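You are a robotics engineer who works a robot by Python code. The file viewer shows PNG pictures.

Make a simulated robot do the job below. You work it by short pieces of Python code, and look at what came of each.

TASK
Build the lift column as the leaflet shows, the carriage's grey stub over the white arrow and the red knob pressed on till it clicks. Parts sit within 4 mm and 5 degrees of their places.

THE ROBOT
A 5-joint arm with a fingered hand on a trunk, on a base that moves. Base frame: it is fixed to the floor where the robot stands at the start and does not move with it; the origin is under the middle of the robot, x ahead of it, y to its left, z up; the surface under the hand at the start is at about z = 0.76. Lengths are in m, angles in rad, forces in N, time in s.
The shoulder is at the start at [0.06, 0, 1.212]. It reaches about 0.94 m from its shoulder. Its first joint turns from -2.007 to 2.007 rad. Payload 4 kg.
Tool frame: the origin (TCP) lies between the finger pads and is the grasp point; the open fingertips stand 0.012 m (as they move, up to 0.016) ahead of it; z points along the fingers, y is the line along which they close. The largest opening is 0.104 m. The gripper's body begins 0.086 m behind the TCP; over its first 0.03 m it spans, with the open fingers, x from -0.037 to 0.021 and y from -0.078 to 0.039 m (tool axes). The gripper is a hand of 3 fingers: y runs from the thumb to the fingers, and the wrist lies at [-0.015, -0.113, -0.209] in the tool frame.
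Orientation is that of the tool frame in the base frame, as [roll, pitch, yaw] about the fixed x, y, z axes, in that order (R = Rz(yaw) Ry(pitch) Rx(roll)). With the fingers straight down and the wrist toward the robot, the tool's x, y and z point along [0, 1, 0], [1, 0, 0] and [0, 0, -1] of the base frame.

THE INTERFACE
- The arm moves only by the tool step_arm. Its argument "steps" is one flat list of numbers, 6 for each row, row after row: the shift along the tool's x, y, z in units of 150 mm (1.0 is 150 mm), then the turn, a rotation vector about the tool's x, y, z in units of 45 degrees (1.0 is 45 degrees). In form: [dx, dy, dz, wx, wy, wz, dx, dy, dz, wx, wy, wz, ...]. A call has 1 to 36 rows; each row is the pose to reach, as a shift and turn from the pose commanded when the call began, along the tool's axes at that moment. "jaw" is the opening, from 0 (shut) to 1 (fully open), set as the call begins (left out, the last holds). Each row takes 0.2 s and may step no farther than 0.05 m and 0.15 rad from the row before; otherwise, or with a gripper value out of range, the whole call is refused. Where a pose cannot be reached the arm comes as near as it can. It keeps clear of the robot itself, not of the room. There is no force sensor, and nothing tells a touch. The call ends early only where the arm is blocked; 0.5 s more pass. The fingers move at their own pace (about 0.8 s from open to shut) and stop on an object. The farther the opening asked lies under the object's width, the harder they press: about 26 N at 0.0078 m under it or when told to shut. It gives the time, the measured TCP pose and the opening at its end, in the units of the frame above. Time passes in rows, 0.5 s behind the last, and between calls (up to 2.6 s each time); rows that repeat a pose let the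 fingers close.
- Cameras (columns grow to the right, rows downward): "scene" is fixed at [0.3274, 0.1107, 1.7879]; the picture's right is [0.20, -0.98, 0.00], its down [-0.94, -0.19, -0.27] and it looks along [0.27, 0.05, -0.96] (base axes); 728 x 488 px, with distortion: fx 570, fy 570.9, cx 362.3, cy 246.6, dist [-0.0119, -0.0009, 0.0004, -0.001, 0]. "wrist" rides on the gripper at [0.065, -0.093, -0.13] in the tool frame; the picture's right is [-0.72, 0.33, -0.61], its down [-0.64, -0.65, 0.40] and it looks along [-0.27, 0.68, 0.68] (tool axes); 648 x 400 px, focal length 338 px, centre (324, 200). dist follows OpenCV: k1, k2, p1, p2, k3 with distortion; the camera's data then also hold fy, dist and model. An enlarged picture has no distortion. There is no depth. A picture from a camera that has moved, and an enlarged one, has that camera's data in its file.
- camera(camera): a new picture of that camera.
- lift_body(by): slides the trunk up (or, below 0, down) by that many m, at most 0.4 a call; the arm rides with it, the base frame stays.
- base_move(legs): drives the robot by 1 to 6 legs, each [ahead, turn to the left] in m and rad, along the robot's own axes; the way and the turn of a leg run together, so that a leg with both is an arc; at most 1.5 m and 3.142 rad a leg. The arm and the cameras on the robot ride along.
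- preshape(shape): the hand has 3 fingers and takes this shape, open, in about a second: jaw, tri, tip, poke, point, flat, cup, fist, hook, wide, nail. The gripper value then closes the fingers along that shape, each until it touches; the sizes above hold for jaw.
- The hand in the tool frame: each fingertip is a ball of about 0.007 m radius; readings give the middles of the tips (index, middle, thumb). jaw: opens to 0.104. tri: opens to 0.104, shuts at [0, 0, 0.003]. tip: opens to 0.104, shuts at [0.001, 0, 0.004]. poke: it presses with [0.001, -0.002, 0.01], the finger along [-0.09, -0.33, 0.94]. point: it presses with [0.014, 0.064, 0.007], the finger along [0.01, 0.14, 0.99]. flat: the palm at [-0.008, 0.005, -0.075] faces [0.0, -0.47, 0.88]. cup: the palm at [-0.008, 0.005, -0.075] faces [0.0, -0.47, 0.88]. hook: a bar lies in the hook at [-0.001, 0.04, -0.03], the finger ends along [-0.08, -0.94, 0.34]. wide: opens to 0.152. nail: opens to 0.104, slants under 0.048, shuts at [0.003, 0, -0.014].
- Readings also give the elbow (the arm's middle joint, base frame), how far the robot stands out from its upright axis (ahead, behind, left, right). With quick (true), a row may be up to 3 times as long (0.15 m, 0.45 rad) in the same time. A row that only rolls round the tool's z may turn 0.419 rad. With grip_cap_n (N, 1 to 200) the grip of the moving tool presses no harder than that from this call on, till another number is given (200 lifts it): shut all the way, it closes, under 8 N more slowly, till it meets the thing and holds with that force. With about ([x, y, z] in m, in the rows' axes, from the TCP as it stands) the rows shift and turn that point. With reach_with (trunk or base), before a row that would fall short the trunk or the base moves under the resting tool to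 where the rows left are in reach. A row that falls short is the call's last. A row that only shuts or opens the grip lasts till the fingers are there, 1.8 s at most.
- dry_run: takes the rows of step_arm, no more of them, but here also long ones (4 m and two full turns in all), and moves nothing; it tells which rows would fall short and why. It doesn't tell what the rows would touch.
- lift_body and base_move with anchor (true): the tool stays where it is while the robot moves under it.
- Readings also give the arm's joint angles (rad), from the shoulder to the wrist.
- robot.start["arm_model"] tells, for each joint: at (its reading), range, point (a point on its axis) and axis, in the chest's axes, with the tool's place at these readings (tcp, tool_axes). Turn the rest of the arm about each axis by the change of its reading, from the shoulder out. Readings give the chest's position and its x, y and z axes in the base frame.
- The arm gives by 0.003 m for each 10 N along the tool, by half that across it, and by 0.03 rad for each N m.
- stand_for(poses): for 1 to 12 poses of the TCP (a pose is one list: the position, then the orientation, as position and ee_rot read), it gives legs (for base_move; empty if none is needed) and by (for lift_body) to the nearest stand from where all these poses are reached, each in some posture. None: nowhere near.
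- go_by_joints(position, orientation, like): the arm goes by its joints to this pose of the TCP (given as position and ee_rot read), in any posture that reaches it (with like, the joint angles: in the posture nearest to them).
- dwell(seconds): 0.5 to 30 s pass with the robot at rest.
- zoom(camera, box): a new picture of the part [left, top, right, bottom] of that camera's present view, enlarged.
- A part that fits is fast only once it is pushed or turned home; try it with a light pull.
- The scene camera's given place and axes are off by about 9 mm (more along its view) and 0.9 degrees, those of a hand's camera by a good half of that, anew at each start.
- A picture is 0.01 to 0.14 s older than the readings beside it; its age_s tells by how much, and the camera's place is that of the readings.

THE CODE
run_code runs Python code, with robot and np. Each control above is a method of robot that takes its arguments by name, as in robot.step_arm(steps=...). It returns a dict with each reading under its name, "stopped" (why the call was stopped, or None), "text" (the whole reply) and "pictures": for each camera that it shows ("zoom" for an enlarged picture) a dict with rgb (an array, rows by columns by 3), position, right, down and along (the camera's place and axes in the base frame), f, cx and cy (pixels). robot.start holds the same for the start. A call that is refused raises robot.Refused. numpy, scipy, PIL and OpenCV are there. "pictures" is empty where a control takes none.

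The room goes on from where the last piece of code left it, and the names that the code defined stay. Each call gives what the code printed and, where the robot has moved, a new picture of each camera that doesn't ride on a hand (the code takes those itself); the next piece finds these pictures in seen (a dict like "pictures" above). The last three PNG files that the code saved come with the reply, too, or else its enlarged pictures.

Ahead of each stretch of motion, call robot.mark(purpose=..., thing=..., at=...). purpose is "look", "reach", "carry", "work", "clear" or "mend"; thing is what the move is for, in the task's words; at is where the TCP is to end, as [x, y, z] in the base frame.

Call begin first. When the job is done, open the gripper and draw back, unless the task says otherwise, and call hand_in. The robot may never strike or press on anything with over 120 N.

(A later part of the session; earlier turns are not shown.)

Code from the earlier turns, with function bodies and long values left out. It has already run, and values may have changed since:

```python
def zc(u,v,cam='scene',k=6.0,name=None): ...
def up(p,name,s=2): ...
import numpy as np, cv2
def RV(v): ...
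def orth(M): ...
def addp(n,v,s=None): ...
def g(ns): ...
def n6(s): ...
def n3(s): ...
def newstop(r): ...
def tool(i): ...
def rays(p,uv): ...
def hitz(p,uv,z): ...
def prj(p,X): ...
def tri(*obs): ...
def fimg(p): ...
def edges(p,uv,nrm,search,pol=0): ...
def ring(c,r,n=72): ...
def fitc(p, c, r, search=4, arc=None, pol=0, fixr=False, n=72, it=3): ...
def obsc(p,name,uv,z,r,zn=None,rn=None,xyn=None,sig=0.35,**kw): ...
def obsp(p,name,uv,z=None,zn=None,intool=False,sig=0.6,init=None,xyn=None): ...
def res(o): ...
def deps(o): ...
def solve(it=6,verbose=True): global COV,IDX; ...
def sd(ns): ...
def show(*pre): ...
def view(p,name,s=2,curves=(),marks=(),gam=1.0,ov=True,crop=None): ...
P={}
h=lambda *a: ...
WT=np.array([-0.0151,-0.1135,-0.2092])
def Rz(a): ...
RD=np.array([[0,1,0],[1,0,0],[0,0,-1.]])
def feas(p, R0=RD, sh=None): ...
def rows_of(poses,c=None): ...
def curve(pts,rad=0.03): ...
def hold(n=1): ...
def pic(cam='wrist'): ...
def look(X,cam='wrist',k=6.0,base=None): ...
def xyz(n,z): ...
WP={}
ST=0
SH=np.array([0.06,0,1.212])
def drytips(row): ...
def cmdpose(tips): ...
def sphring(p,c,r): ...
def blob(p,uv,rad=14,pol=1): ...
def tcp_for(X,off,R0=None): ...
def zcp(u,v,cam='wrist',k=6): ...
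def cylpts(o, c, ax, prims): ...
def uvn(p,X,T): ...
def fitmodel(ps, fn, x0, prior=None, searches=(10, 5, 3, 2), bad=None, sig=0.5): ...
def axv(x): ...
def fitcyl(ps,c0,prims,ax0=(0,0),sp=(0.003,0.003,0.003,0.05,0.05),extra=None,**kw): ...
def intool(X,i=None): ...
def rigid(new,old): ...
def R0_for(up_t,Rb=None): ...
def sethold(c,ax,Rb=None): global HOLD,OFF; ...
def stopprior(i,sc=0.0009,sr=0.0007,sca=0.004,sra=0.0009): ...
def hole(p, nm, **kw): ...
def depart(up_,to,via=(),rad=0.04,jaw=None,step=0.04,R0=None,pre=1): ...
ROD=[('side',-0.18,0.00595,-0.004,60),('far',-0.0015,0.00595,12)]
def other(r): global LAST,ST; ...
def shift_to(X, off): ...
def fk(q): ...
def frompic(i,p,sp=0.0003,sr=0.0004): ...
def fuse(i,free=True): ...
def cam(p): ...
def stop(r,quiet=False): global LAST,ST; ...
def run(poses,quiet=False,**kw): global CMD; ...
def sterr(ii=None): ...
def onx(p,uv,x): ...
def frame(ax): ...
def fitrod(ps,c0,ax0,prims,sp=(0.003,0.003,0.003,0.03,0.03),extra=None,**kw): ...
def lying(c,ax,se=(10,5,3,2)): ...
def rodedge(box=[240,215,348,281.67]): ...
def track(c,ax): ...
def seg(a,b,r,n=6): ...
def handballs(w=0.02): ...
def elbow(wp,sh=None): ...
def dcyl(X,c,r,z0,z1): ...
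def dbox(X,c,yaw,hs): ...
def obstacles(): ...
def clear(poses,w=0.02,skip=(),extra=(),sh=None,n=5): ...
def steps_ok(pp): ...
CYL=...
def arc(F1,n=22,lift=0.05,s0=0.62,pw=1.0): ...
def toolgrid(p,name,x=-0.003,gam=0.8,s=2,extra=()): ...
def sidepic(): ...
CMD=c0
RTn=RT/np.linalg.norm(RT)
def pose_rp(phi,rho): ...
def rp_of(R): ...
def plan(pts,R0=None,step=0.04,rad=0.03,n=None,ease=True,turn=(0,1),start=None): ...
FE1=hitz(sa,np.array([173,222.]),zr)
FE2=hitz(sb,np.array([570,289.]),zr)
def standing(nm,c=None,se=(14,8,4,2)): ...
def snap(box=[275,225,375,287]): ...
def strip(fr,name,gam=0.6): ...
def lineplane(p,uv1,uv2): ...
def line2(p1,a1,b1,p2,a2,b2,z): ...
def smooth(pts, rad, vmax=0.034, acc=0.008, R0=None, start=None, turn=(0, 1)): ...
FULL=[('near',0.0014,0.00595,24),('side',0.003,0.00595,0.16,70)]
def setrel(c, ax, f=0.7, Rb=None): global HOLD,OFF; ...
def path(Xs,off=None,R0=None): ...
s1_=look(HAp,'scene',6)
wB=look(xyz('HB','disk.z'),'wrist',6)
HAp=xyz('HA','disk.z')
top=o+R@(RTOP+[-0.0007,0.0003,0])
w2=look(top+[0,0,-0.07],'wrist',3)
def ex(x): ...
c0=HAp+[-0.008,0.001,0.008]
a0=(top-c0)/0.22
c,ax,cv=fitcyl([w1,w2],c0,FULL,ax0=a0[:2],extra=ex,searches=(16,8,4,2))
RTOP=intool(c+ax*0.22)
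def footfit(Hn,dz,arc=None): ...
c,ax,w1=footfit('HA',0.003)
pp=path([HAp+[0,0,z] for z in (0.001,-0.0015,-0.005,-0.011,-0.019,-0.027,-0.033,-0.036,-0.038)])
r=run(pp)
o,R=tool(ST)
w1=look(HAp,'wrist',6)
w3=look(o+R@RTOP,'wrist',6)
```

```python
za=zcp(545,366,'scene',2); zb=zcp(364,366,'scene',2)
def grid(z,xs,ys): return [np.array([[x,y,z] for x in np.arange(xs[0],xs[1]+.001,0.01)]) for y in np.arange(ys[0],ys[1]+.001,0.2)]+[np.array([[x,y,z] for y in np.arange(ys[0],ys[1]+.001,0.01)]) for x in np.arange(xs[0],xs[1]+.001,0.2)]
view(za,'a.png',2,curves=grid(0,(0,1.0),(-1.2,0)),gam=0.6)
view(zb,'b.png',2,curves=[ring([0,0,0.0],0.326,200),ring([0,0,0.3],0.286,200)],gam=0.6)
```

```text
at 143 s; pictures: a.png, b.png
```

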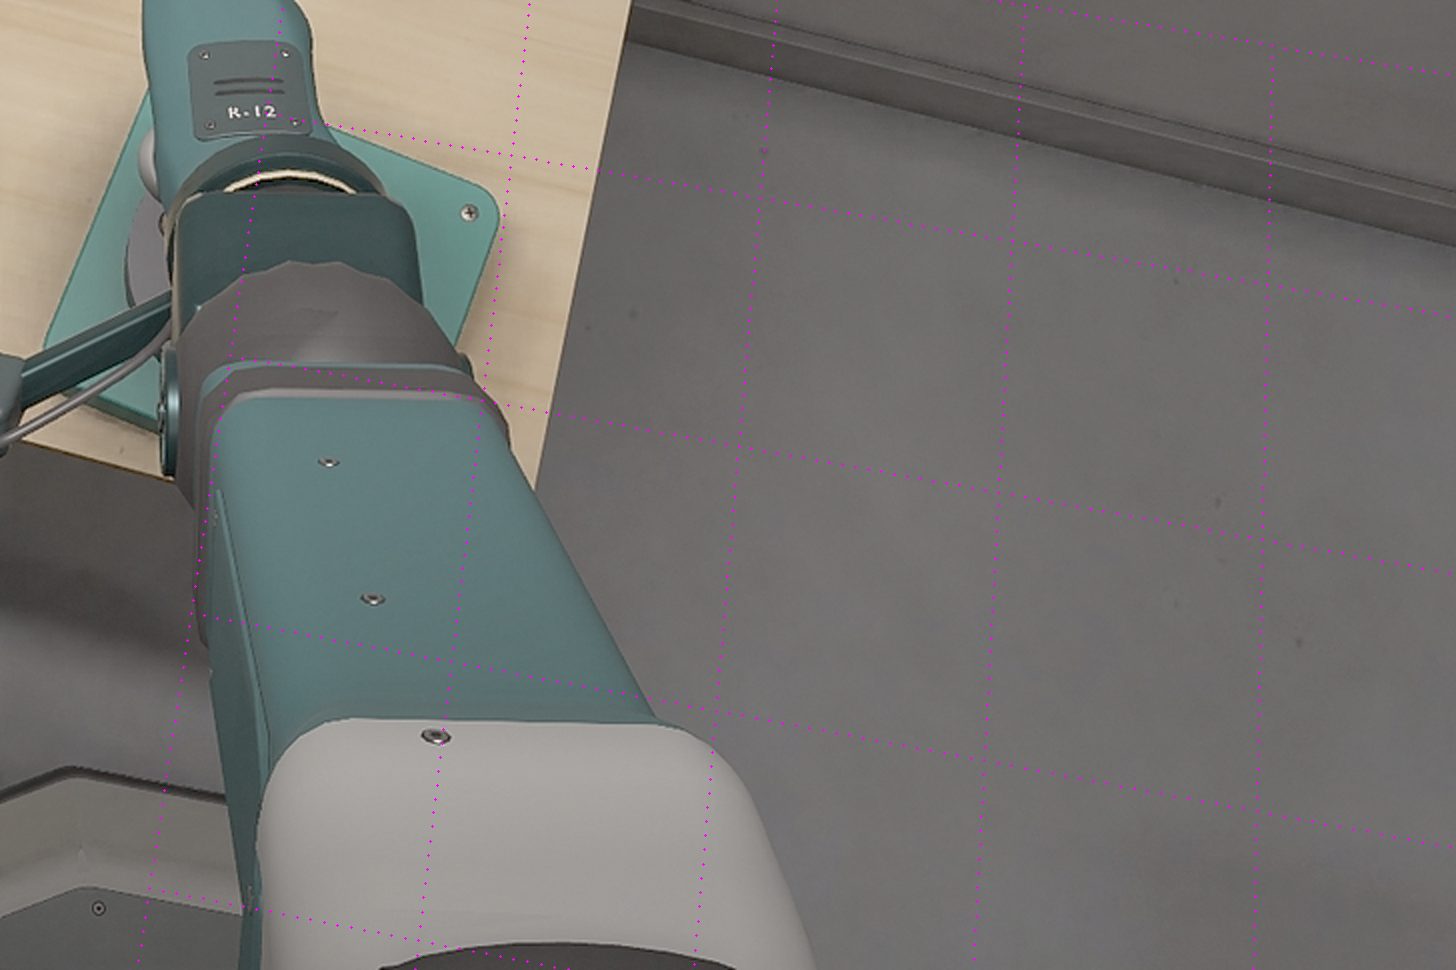

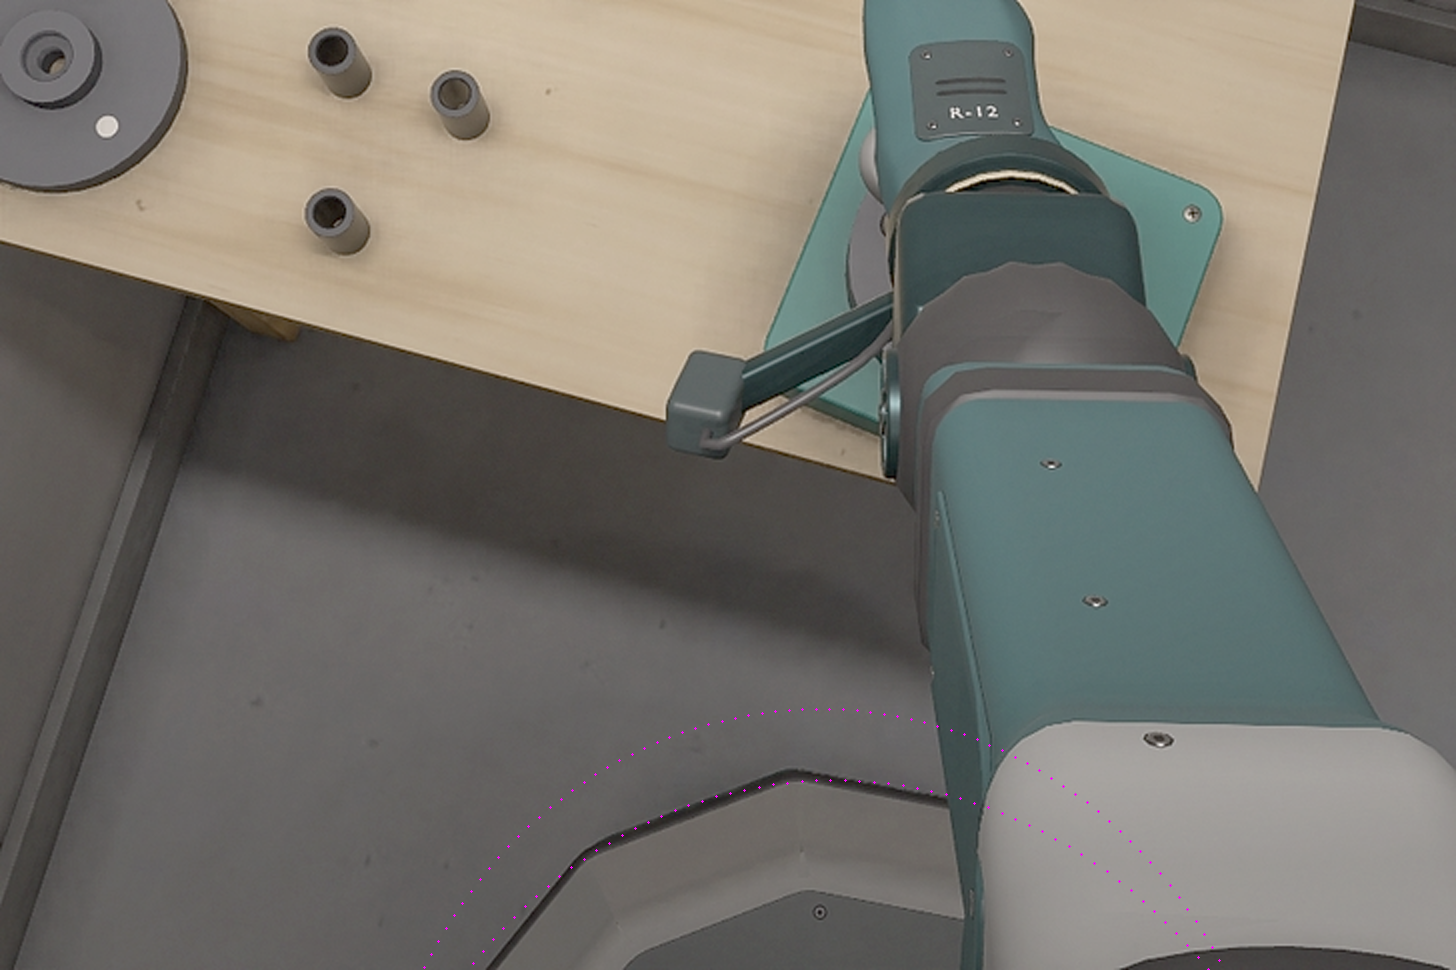

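```python
src='''
def wrap(a): return (a+np.pi)%(2*np.pi)-np.pi
def misaz(p,R,sh):
    w=p+R@WT; r=R@RTn; d=w[:2]-sh[:2]; d/=np.linalg.norm(d); return d[0]*r[1]-d[1]*r[0]
def withz(p,zt,Rg,sh=None):
    # tool z along zt, spun about it till the roll axis lies in the arm's plane (nearest to Rg)
    sh=SH if sh is None else sh; zt=np.array(zt,float)/np.linalg.norm(zt)
    v=np.cross(Rg[:,2],zt); s=np.linalg.norm(v); R=RV(v/max(s,1e-12)*np.arctan2(s,Rg[:,2]@zt))@Rg
    a=np.linspace(-0.7,0.7,281); f=np.array([misaz(p,R@Rz(t),sh) for t in a]); k=np.where(f[:-1]*f[1:]<=0)[0]
    if len(k)==0: return feas(p,R@Rz(a[np.argmin(np.abs(f))]),sh)
    k=k[np.argmax([(R@Rz(a[j])@RTn)[2] for j in k])]; t=a[k]+(a[k+1]-a[k])*f[k]/(f[k]-f[k+1]); return R@Rz(t)
def ikq(p,R,sh=None,hd=None):
    sh=SH if sh is None else sh; hd=HD if hd is None else hd
    w=p+R@WT; e=elbow(w,sh); az=np.arctan2(w[1]-sh[1],w[0]-sh[0]); u=np.array([np.cos(az),np.sin(az),0]); an=lambda v:np.arctan2(v@u,v[2])%(2*np.pi)
    a1=wrap(an(e-sh)); a2=an(w-e); a3=an(R@RTn)
    return np.r_[-wrap(az-hd),a1-A1O,a2-a1-A2O,a3-a2-A3O,rp_of(R)[1],np.linalg.norm(w-sh)]
def drive(x,y,th,legs):
    out=[]
    for d,t in legs:
        for k in range(40): th+=t/80; x+=d/40*np.cos(th); y+=d/40*np.sin(th); th+=t/80; out.append((x,y,th))
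    return np.array(out)
'''
open('/workdir/runs/start0/lib8.py','w').write(src); exec(src)
HD=0.; A1O=A2O=A3O=0.; o,R=tool(ST); q=ikq(o,R); qa=np.array(LAST['joint angles'])[[0,1,3,5,6]]; print(q,qa)
A1O,A2O,A3O=(q[1:4]-qa[1:4]); print(A1O,A2O,A3O)
legs=[[0,np.radians(95)],[-0.80,np.radians(57)]]
W=drive(0,0,0,legs); x,y,th=W[-1]; sh1=np.array([x+0.06*np.cos(th),y+0.06*np.sin(th),1.212]); print(W[-1],sh1,'corner',np.hypot(W[:,0]-0.41,W[:,1]+0.093).min())
E1=np.array([0.7046,0.0867-0.018,0.767]); Rg=feas(E1,RD,sh1)
for al in np.radians(np.arange(90,-1,-10)):
    zt=np.array([0,np.cos(al),-np.sin(al)]); p=E1-zt*0.205; Rg=withz(p,zt,Rg,sh1); print(round(np.degrees(al)),p,ikq(p,Rg,sh1,th),'y',Rg[:,1])
```

```text
[-0.1581  0.4524  2.1083 -0.108   0.0342  0.3451] [-0.157  0.342  2.321 -0.211 -0.033]
0.11039814803528675 -0.21273387644336283 0.10302794840484544
[ 0.4236 -0.64    2.6529] [ 0.3706 -0.6118  1.212 ] corner 0.38045851317564233
90 [0.7046 0.0687 0.972 ] [ 1.5583  1.1073  0.9964  0.3914 -0.      0.6451] y [0.4584 0.8887 0.    ]
80 [0.7046 0.0331 0.9689] [ 1.5874  0.9594  1.3741  0.0133 -0.1401  0.5837] y [0.5737 0.8067 0.1422]
70 [ 0.7046 -0.0014  0.9596] [ 1.6183  0.903   1.6222 -0.3122 -0.2946  0.5318] y [0.6794 0.6895 0.251 ]
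60 [ 0.7046 -0.0338  0.9445] [ 1.6499  0.914   1.7881 -0.6073 -0.4632  0.4926] y [0.7734 0.5489 0.3169]
50 [ 0.7046 -0.0631  0.924 ] [ 1.6807  0.9812  1.8843 -0.8725 -0.6458  0.4682] y [0.8538 0.3988 0.3346]
40 [ 0.7046 -0.0883  0.8988] [ 1.7087  1.0916  1.9162 -1.0996 -0.8426  0.4599] y [0.9191 0.2532 0.3018]
30 [ 0.7046 -0.1088  0.8695] [ 1.7315  1.2283  1.89   -1.2765 -1.0555  0.4667] y [0.9679 0.1256 0.2176]
20 [ 0.7046 -0.1239  0.8371] [ 1.7468  1.3706  1.8178 -1.3852 -1.2983  0.4852] y [0.9972 0.0255 0.0701]
10 [ 0.7046 -0.1332  0.8026] [ 1.7507  1.4915  1.7266 -1.3975 -1.6125  0.5075] y [ 0.9824 -0.0436 -0.1814]
0 [ 0.7046 -0.1363  0.767 ] [ 1.7542  1.7535  1.4414 -1.597  -1.6078  0.5704] y [ 0.9986 -0.0268 -0.0463]
at 143 s; pictures: none, as the robot has not moved
```

```python
CYL['rodA']=(xyz('HA',0),0.006,0.8,1.034)
p0=CMD[0].copy(); pe=np.array([0.475,0.075,1.13])
pp=hold(1)+[(p0+[0,0,0.004],CMD[1])]+smooth([p0+[0,0,0.06],pe],0.025,vmax=0.04,acc=0.014,R0=RD,start=(p0+[0,0,0.004],CMD[1]),turn=(0.3,1))
print(len(pp),steps_ok(pp)); clear(pp[4:],0.025)
robot.mark(purpose='clear',thing='rod 3, seated in the base',at=[float(x) for x in pe])
r=run(pp,jaw=0.24)
for n in 'AC':
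    t=xyz('H'+n,1.0337); w3=look(t+[0,0,-0.03],'wrist',4); w1=look(xyz('H'+n,0.88),'wrist',4)
    c,ax,cv=fitcyl([w3,w1],t,ROD,sp=(0.001,0.001,0.003,0.005,0.005),searches=(6,4,2)); print(n,c,ax)
view(WP,'a.png',2,gam=0.7)
```

```text
8 (np.float64(0.0348069020362536), np.float64(0.023884477204503072))
clear [(('fing', 'rodA'), 39, 0), (('thumb', 'rodA'), 44, 0), (('thumb', 'rodC'), 57, 0), (('fing', 'rodC'), 73, 0), (('palm', 'rodA'), 116, 0)]
st 86 t 145.6 pos [0.4758 0.0747 1.1295] err mm [ 0.8 -0.3 -0.5] rot mrad [-1.6 -4.5  2.8] w 0.0249 stopped None
fit: n 264 inl 258 rms px 0.24 sd [0.2874 0.0831 0.4197 2.9207 0.8523]
A [0.5209 0.083  1.0331] [ 0.0056 -0.0026  1.    ]
fit: n 255 inl 250 rms px 0.25 sd [0.1828 0.1761 0.3959 1.8225 1.7644]
C [0.4733 0.0323 1.0344] [-0.0008 -0.0007  1.    ]
at 146 s; pictures: scene, a.png
```

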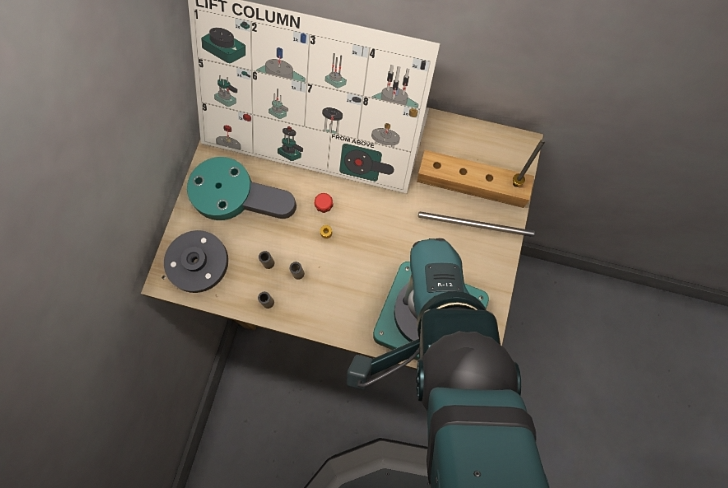

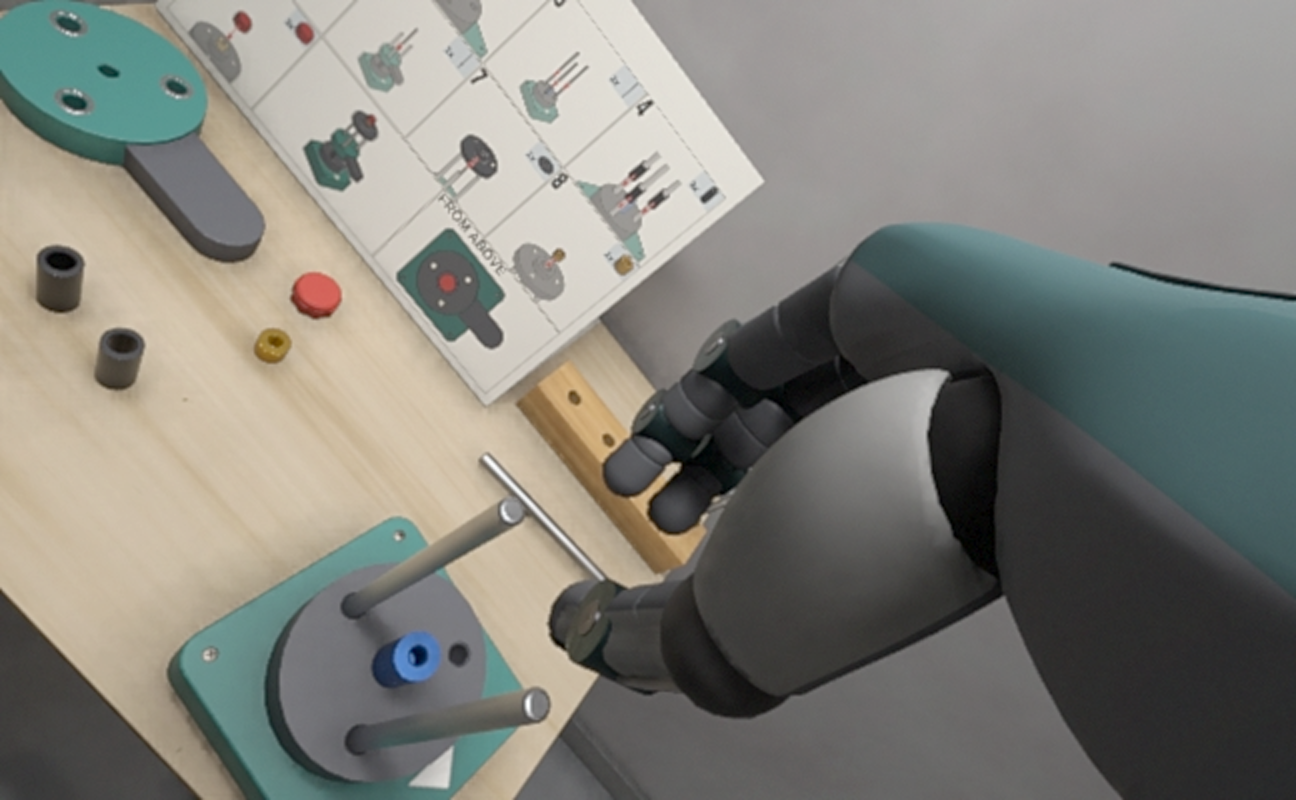

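```python
src2='''
def sync(r):
    # after a move of the base or trunk: shoulder, heading and the commanded pose anew
    global SH,HD,CMD
    Rc=orth(np.array(r['chest axes']).T); SH=np.array(r['chest position'])+Rc@np.array([0.06,0,0]); HD=np.arctan2(Rc[1,0],Rc[0,0]); CMD=cmdpose(r['fingertips'])
    stop(r); print('SH',SH,'heading',np.degrees(HD),'robot',r['robot x, y, heading'],'q',r['joint angles'],'misaz',misaz(*CMD,SH))
'''
exec(src2); open('/workdir/runs/start0/lib8.py','a').write(src2)
robot.mark(purpose='mend',thing='the fallen rod 1: go round to its overhanging end',at=[0.7047,-0.13,0.767])
r=robot.base_move(legs=[[0,float(np.radians(95))]],anchor=True); print(r['text']); sync(r)
```

```text
clock: 147.7
position: [0.4761, 0.0758, 1.1286]
ee_rot: [3.14, 0.006, 1.705]
width: 0.0249
shape: jaw
fingertips: [[0.0059, 0.0187, 0.0038], [-0.0106, 0.0194, 0.0042], [0.0, -0.0207, 0.003]]
joint angles: [0.016, -0.038, 0.0, 2.363, 0.0, 0.169, -0.01]
elbow: [0.0816, 0.0101, 1.5544]
trunk travel left (down, up): [-0.725, 0.265]
robot x, y, heading: [-0.0006, 0.0012, 0.141]
stands out: [0.54, 0.286, 0.326, 0.326]
chest position: [-0.0007, -0.0004, 1.2113]
chest axes: [[0.9901, 0.1406, -0.0001], [-0.1406, 0.9901, -0.0001], [0.0001, 0.0001, 1.0]]
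cut short: leg 1
st 87 t 147.7 pos [0.4762 0.0752 1.1278] err mm [-0.1 -0.7 -0.8] rot mrad [ 0.6  1.2 -0.6] w 0.0249 stopped None
clock: 147.7
position: [0.4761, 0.0758, 1.1286]
ee_rot: [3.14, 0.006, 1.705]
width: 0.0249
shape: jaw
fingertips: [[0.0059, 0.0187, 0.0038], [-0.0106, 0.0194, 0.0042], [0.0, -0.0207, 0.003]]
joint angles: [0.016, -0.038, 0.0, 2.363, 0.0, 0.169, -0.01]
elbow: [0.0816, 0.0101, 1.5544]
trunk travel left (down, up): [-0.725, 0.265]
robot x, y, heading: [-0.0006, 0.0012, 0.141]
stands out: [0.54, 0.286, 0.326, 0.326]
chest position: [-0.0007, -0.0004, 1.2113]
chest axes: [[0.9901, 0.1406, -0.0001], [-0.1406, 0.9901, -0.0001], [0.0001, 0.0001, 1.0]]
cut short: leg 1
SH [0.0587 0.008  1.2113] heading 8.082296816120055 robot [-0.0006, 0.0012, 0.141] q [0.016, -0.038, 0.0, 2.363, 0.0, 0.169, -0.01] misaz -0.0004924038789139024
at 148 s; pictures: scene
```

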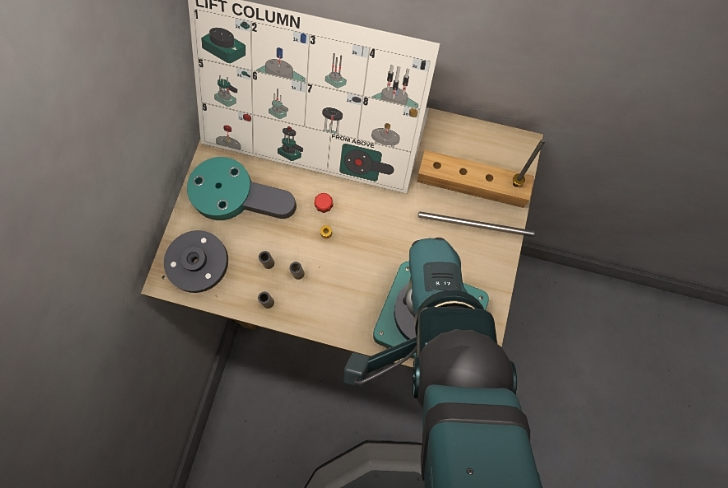

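```python
def swing(ang,vmax=0.105,acc=0.035):
    for n in range(1,60):
        v=np.minimum(vmax,acc*np.minimum(np.arange(n)+0.7,np.arange(n)[::-1]+0.5))
        if v.sum()>=abs(ang): break
    return [(SH+Rz(a)@(CMD[0]-SH),Rz(a)@CMD[1]) for a in ang*np.cumsum(v)/v.sum()]
pp=swing(np.radians(-93)); print(len(pp),steps_ok(pp),pp[-1][0])
d=robot.dry_run(steps=rows_of(pp)); print(d['text'])
```

```text
19 (np.float64(0.042373941472184935), np.float64(0.10019482742930426)) [ 0.1047 -0.4126  1.1286]
every row is in reach
fingertips at the last pose, as now bent (base frame): [[0.112, -0.431, 1.125], [0.095, -0.432, 1.125], [0.103, -0.392, 1.125]]
at 148 s; pictures: scene
```

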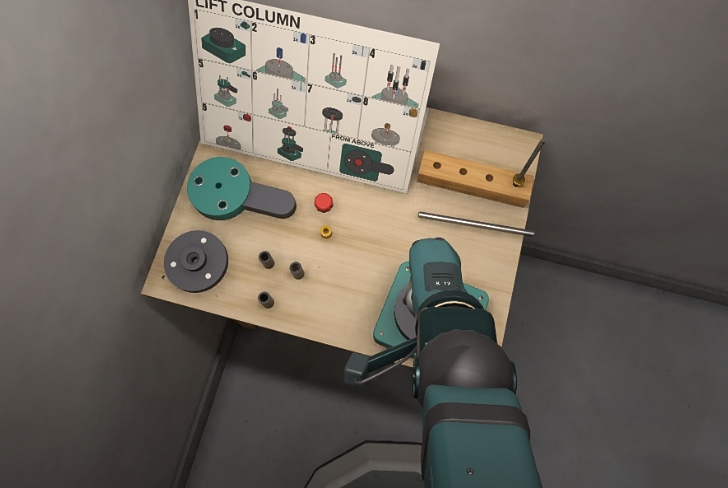

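```python
r=run(pp); print(r['joint angles'])
W=drive(0,0,HD,[[0,np.radians(95)-HD],[-0.842,np.radians(58)]])
view(WP,'a.png',2,gam=0.7,curves=[np.c_[W[:,:2],0*W[:,0]],ring([W[-1,0],W[-1,1],0],0.33,100),ring([W[60,0],W[60,1],0],0.33,100)])
print(W[-1])
```

```text
st 88 t 152.0 pos [ 0.1042 -0.4124  1.1294] err mm [-0.5  0.1  0.8] rot mrad [2.3 2.6 2. ] w 0.0249 stopped None
[1.639, -0.042, 0.0, 2.358, 0.0, 0.18, -0.016]
[ 0.451  -0.6686  2.6704]
at 152 s; pictures: scene, a.png
```

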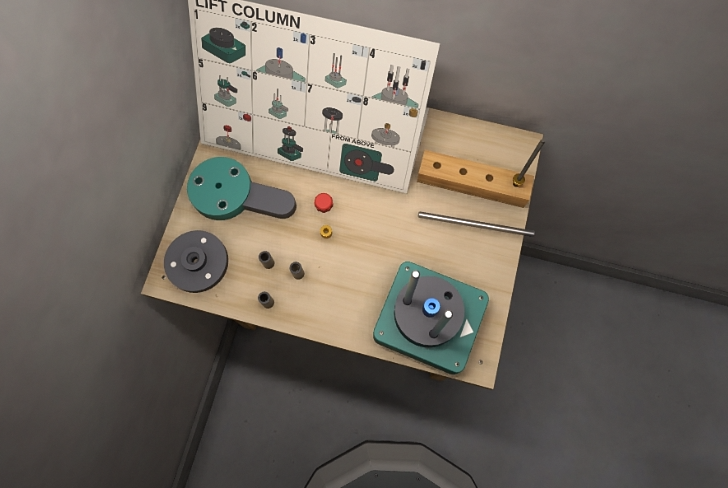

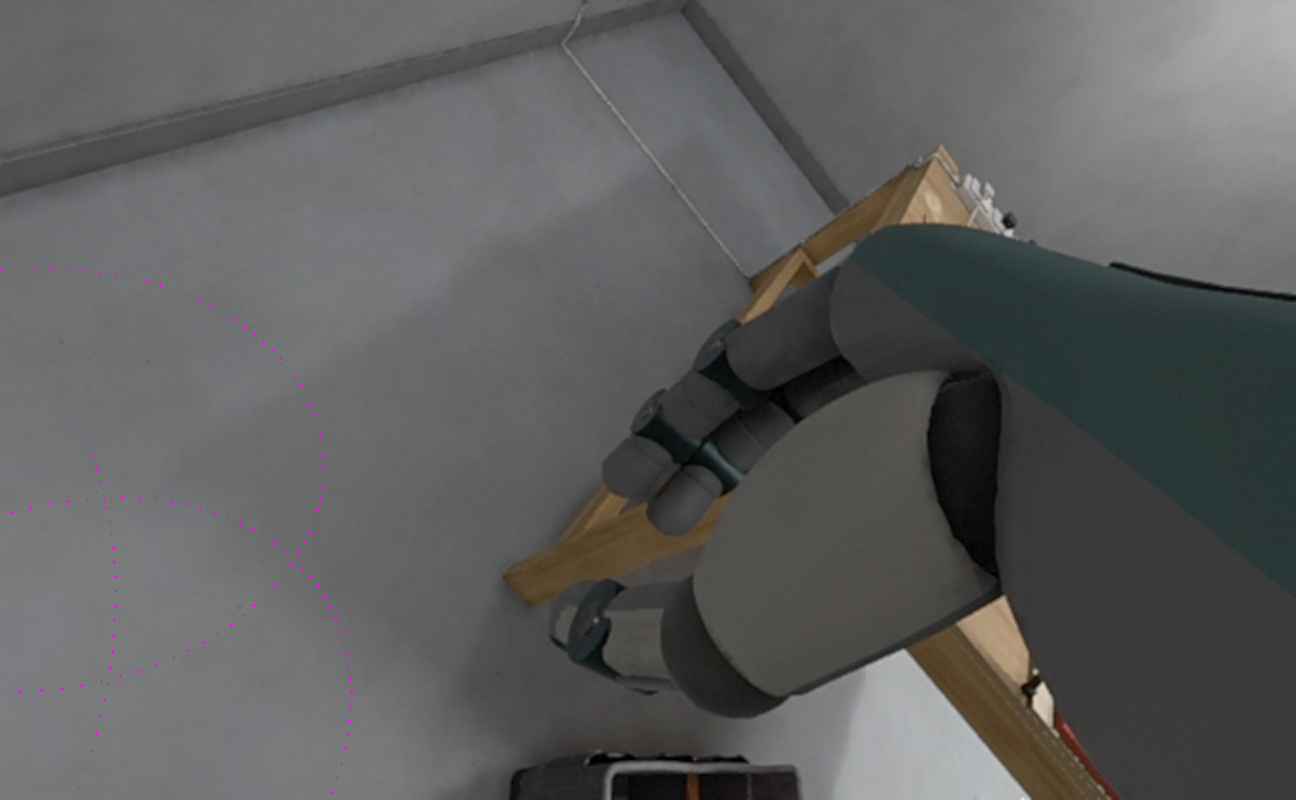

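```python
for n,uv in dict(leg1=(505,578),leg1b=(530,604),leg2=(752,285),case=(515,775),case2=(512,798),wall0=(5,195),wall1=(565,45),corner=(685,10)).items(): print(n,hitz(WP,np.array(uv)/2.,0.0))
for z in (0.2,0.3,0.4): print(z,[hitz(WP,np.array(uv)/2.,z) for uv in ((610,770),(798,770),(745,758))])
for z in (0.75,0.85,0.9): print(z,[hitz(WP,np.array(uv)/2.,z) for uv in ((940,150),(960,630),(1100,798))])
view(zcp(330,350,'wrist',2.5),'a.png',2,gam=0.6)
view(zcp(500,340,'wrist',3),'b.png',2,gam=0.6)
```

```text
leg1 [-0.1952 -0.9695  0.    ]
leg1b [-0.271  -0.9636  0.    ]
leg2 [-0.3326 -2.4634  0.    ]
case [-0.4243 -0.6957  0.    ]
case2 [-0.4406 -0.6632  0.    ]
wall0 [ 0.8644 -0.8863  0.    ]
wall1 [ 0.7126 -2.5731  0.    ]
corner [ 0.6329 -3.6025  0.    ]
0.2 [array([-0.4824, -0.7341,  0.2   ]), array([-0.8963, -0.9822,  0.2   ]), array([-0.7529, -0.9205,  0.2   ])]
0.3 [array([-0.4216, -0.6948,  0.3   ]), array([-0.7963, -0.9194,  0.3   ]), array([-0.6665, -0.8636,  0.3   ])]
0.4 [array([-0.3609, -0.6555,  0.4   ]), array([-0.6964, -0.8566,  0.4   ]), array([-0.5802, -0.8066,  0.4   ])]
0.75 [array([-0.3301, -2.4862,  0.75  ]), array([-0.5892, -0.9891,  0.75  ]), array([-0.9639, -0.9628,  0.75  ])]
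0.85 [array([-0.2334, -2.0583,  0.85  ]), array([-0.4414, -0.8568,  0.85  ]), array([-0.7421, -0.8357,  0.85  ])]
0.9 [array([-0.1851, -1.8444,  0.9   ]), array([-0.3675, -0.7906,  0.9   ]), array([-0.6312, -0.7721,  0.9   ])]
at 152 s; pictures: a.png, b.png
```

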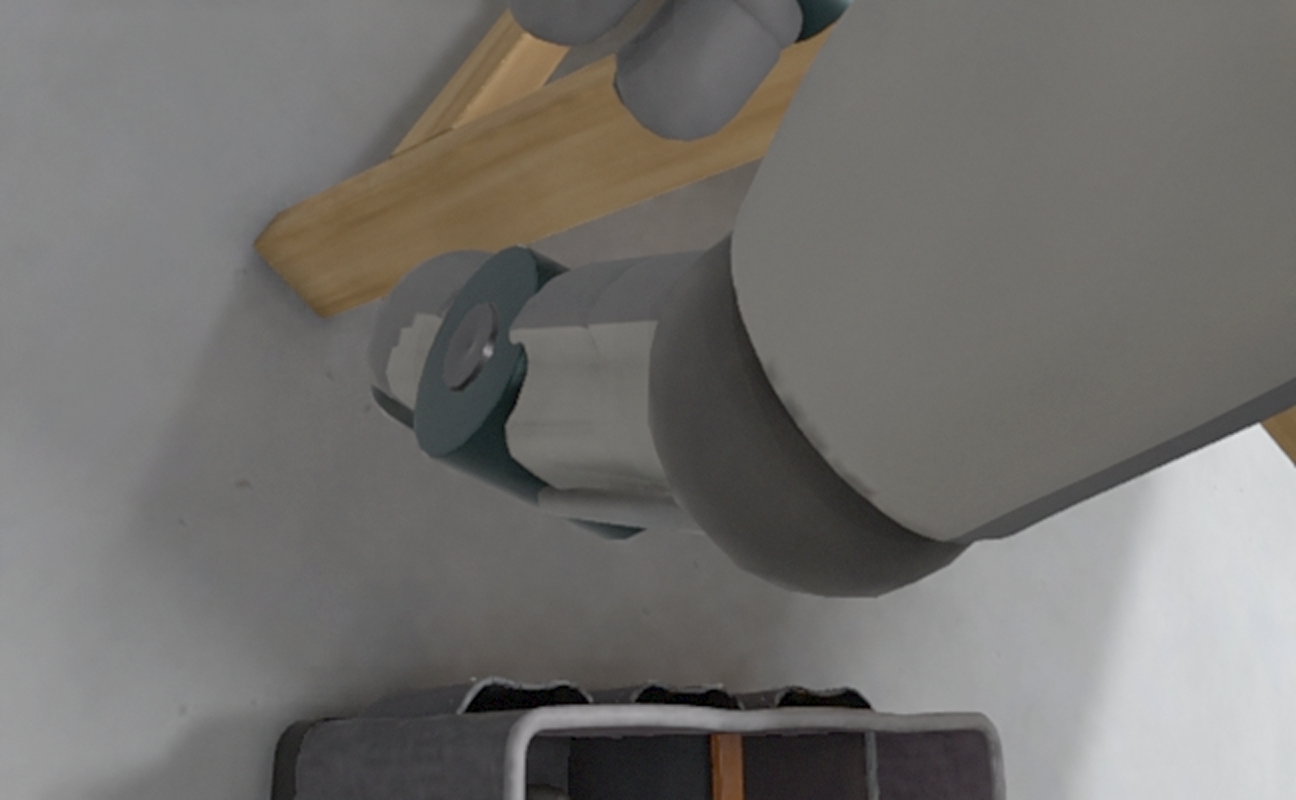

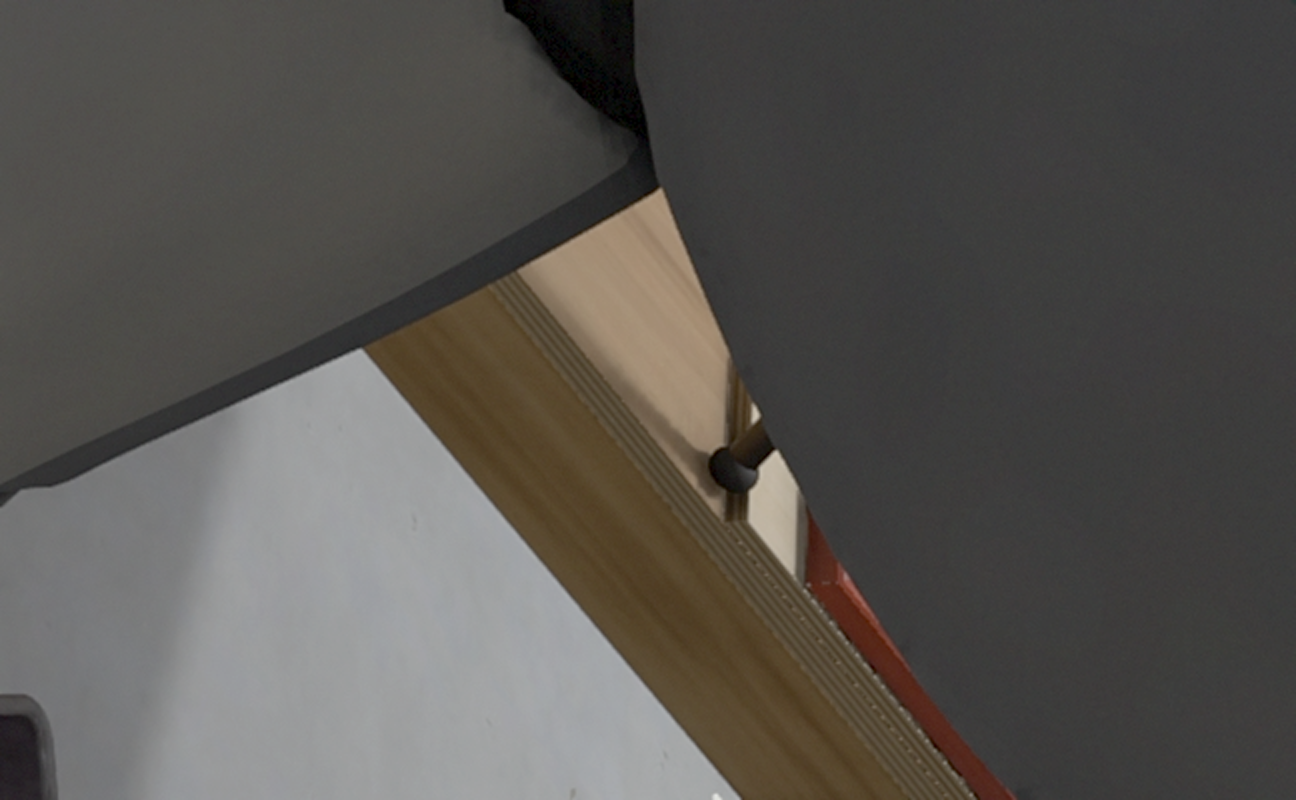

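```python
r=robot.base_move(legs=[[0,float(np.radians(95)-HD)],[-0.842,float(np.radians(58))]]); print(r['text']); sync(r)
view(WP,'a.png',2,gam=0.7,marks=[FE1,FE2,xyz('HA',1.0337),xyz('HC',1.0337),xyz('HB','disk.z')])
```

```text
clock: 160.6
position: [0.5986, -0.2675, 1.1294]
ee_rot: [-3.14, 0.011, 2.62]
width: 0.0249
shape: jaw
fingertips: [[0.0059, 0.0187, 0.0038], [-0.0106, 0.0194, 0.0042], [0.0, -0.0207, 0.003]]
joint angles: [1.639, -0.04, 0.0, 2.358, 0.0, 0.18, -0.017]
elbow: [0.4081, -0.6188, 1.552]
trunk travel left (down, up): [-0.725, 0.265]
robot x, y, heading: [0.4489, -0.6659, 2.673]
stands out: [0.286, 0.286, 0.326, 0.48]
chest position: [0.449, -0.6664, 1.2116]
chest axes: [[-0.8928, 0.4505, -0.0002], [-0.4505, -0.8928, 0.0], [-0.0001, 0.0001, 1.0]]
cut short: leg 2
st 89 t 160.6 pos [ 0.5989 -0.2681  1.1294] err mm [-0.8  0.5 -0.6] rot mrad [-1.1  0.5  0.1] w 0.0249 stopped None
clock: 160.6
position: [0.5986, -0.2675, 1.1294]
ee_rot: [-3.14, 0.011, 2.62]
width: 0.0249
shape: jaw
fingertips: [[0.0059, 0.0187, 0.0038], [-0.0106, 0.0194, 0.0042], [0.0, -0.0207, 0.003]]
joint angles: [1.639, -0.04, 0.0, 2.358, 0.0, 0.18, -0.017]
elbow: [0.4081, -0.6188, 1.552]
trunk travel left (down, up): [-0.725, 0.265]
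robot x, y, heading: [0.4489, -0.6659, 2.673]
stands out: [0.286, 0.286, 0.326, 0.48]
chest position: [0.449, -0.6664, 1.2116]
chest axes: [[-0.8928, 0.4505, -0.0002], [-0.4505, -0.8928, 0.0], [-0.0001, 0.0001, 1.0]]
cut short: leg 2
SH [ 0.3954 -0.6394  1.2116] heading 153.22484045007306 robot [0.4489, -0.6659, 2.673] q [1.639, -0.04, 0.0, 2.358, 0.0, 0.18, -0.017] misaz 0.0014966578210564574
at 161 s; pictures: scene, a.png
```

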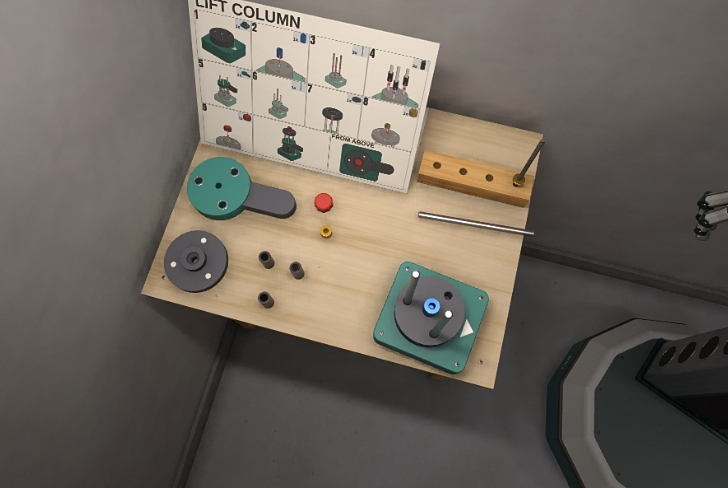

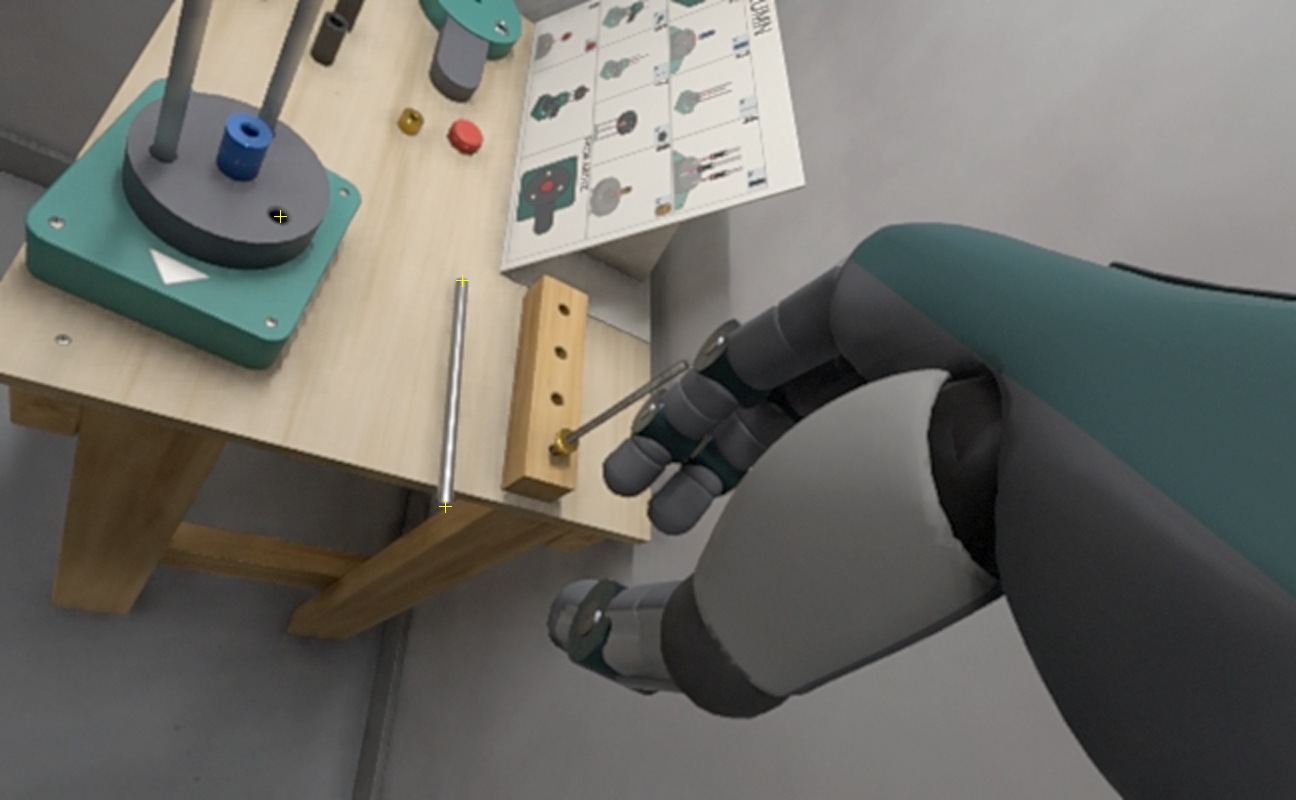

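```python
wB=look(xyz('HB','disk.z'),'wrist',6); hole(wB,'HB'); 
sB=look(xyz('HB','disk.z'),'scene',6); hole(sB,'HB')
solve(); sterr([ST]); show('H','disk.z','T')
FE1=np.array(FE1);FE2=np.array(FE2)
we=look(FE2+[0,0.02,0],'wrist',6); wf=look(FE1-[0,0.03,0],'wrist',6); se_=look((FE1+FE2)/2,'scene',5)
LY=[('side',0.004,0.00595,0.216,80),('near',0.0014,0.00595,14),('far',0.2186,0.00595,14)]
ax0=(FE1-FE2)/np.linalg.norm(FE1-FE2)
c,ax,cv=fitrod([we,wf,se_],FE2,ax0,[('side',0.004,0.00595,0.216,80),('far',0.2186,0.00595,14)],searches=(8,4,2))
print(c,ax,c+ax*.22)
view(we,'a.png',2,curves=[cv[0],cylpts(cam(we)[0],c,ax,[('full',0,0.0045)])[0]],gam=0.8)
view(se_,'b.png',2,curves=[cv[2]],gam=0.8)
view(look([0.783,-0.083,0.84],'wrist',6),'c.png',2,gam=0.7)
```

```text
HB       wrist [0.5403 0.0178 0.8488] r 7.70 rms 0.33 n 56 0.78
HB       scene [0.5412 0.0176 0.8488] r 7.70 rms 0.22 n 72 1.00
chi [('cB', 'w0', 4.5), ('cC', 's0', 4.4), ('s3', 'w0', 3.7), ('bush', 's0', 3.5), ('scr', 's0', 3.6), ('scr', 'w0', 3.3), ('blue', 'w2', 4.5), ('GC', 's4', 3.1)]
scene [-1.3954  2.728   1.5648 14.8532 -6.7808 24.6335] +- [0.8    0.9319 1.0462 0.794  0.7061 1.0247]
wrist [ 2.7392 -0.5457  4.9119  4.3761  2.4101 -7.1158] +- [0.3765 0.396  1.0233 0.8817 0.6647 0.8405]
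89 vs cmd [-0.5  0.4 -0.5] [-1.1  0.2 -0.2] vs fused [ 0.3 -0.1  0.   0.  -0.2 -0.2]
HA.x 519.9(0.6); HA.y 83.6(0.4); HB.x 540.9(0.6); HB.y 17.5(0.4); HC.x 473.2(0.6); HC.y 32.4(0.4); T 761.3(0.9); disk.z 849.0(0.8)
fit: n 311 inl 302 rms px 0.19 sd [0.3098 0.774  0.0782 1.5184 3.7722]
[ 0.704  -0.134   0.7672] [0.0036 1.     0.0008] [0.7048 0.086  0.7674]
at 161 s; pictures: a.png, b.png, c.png
```

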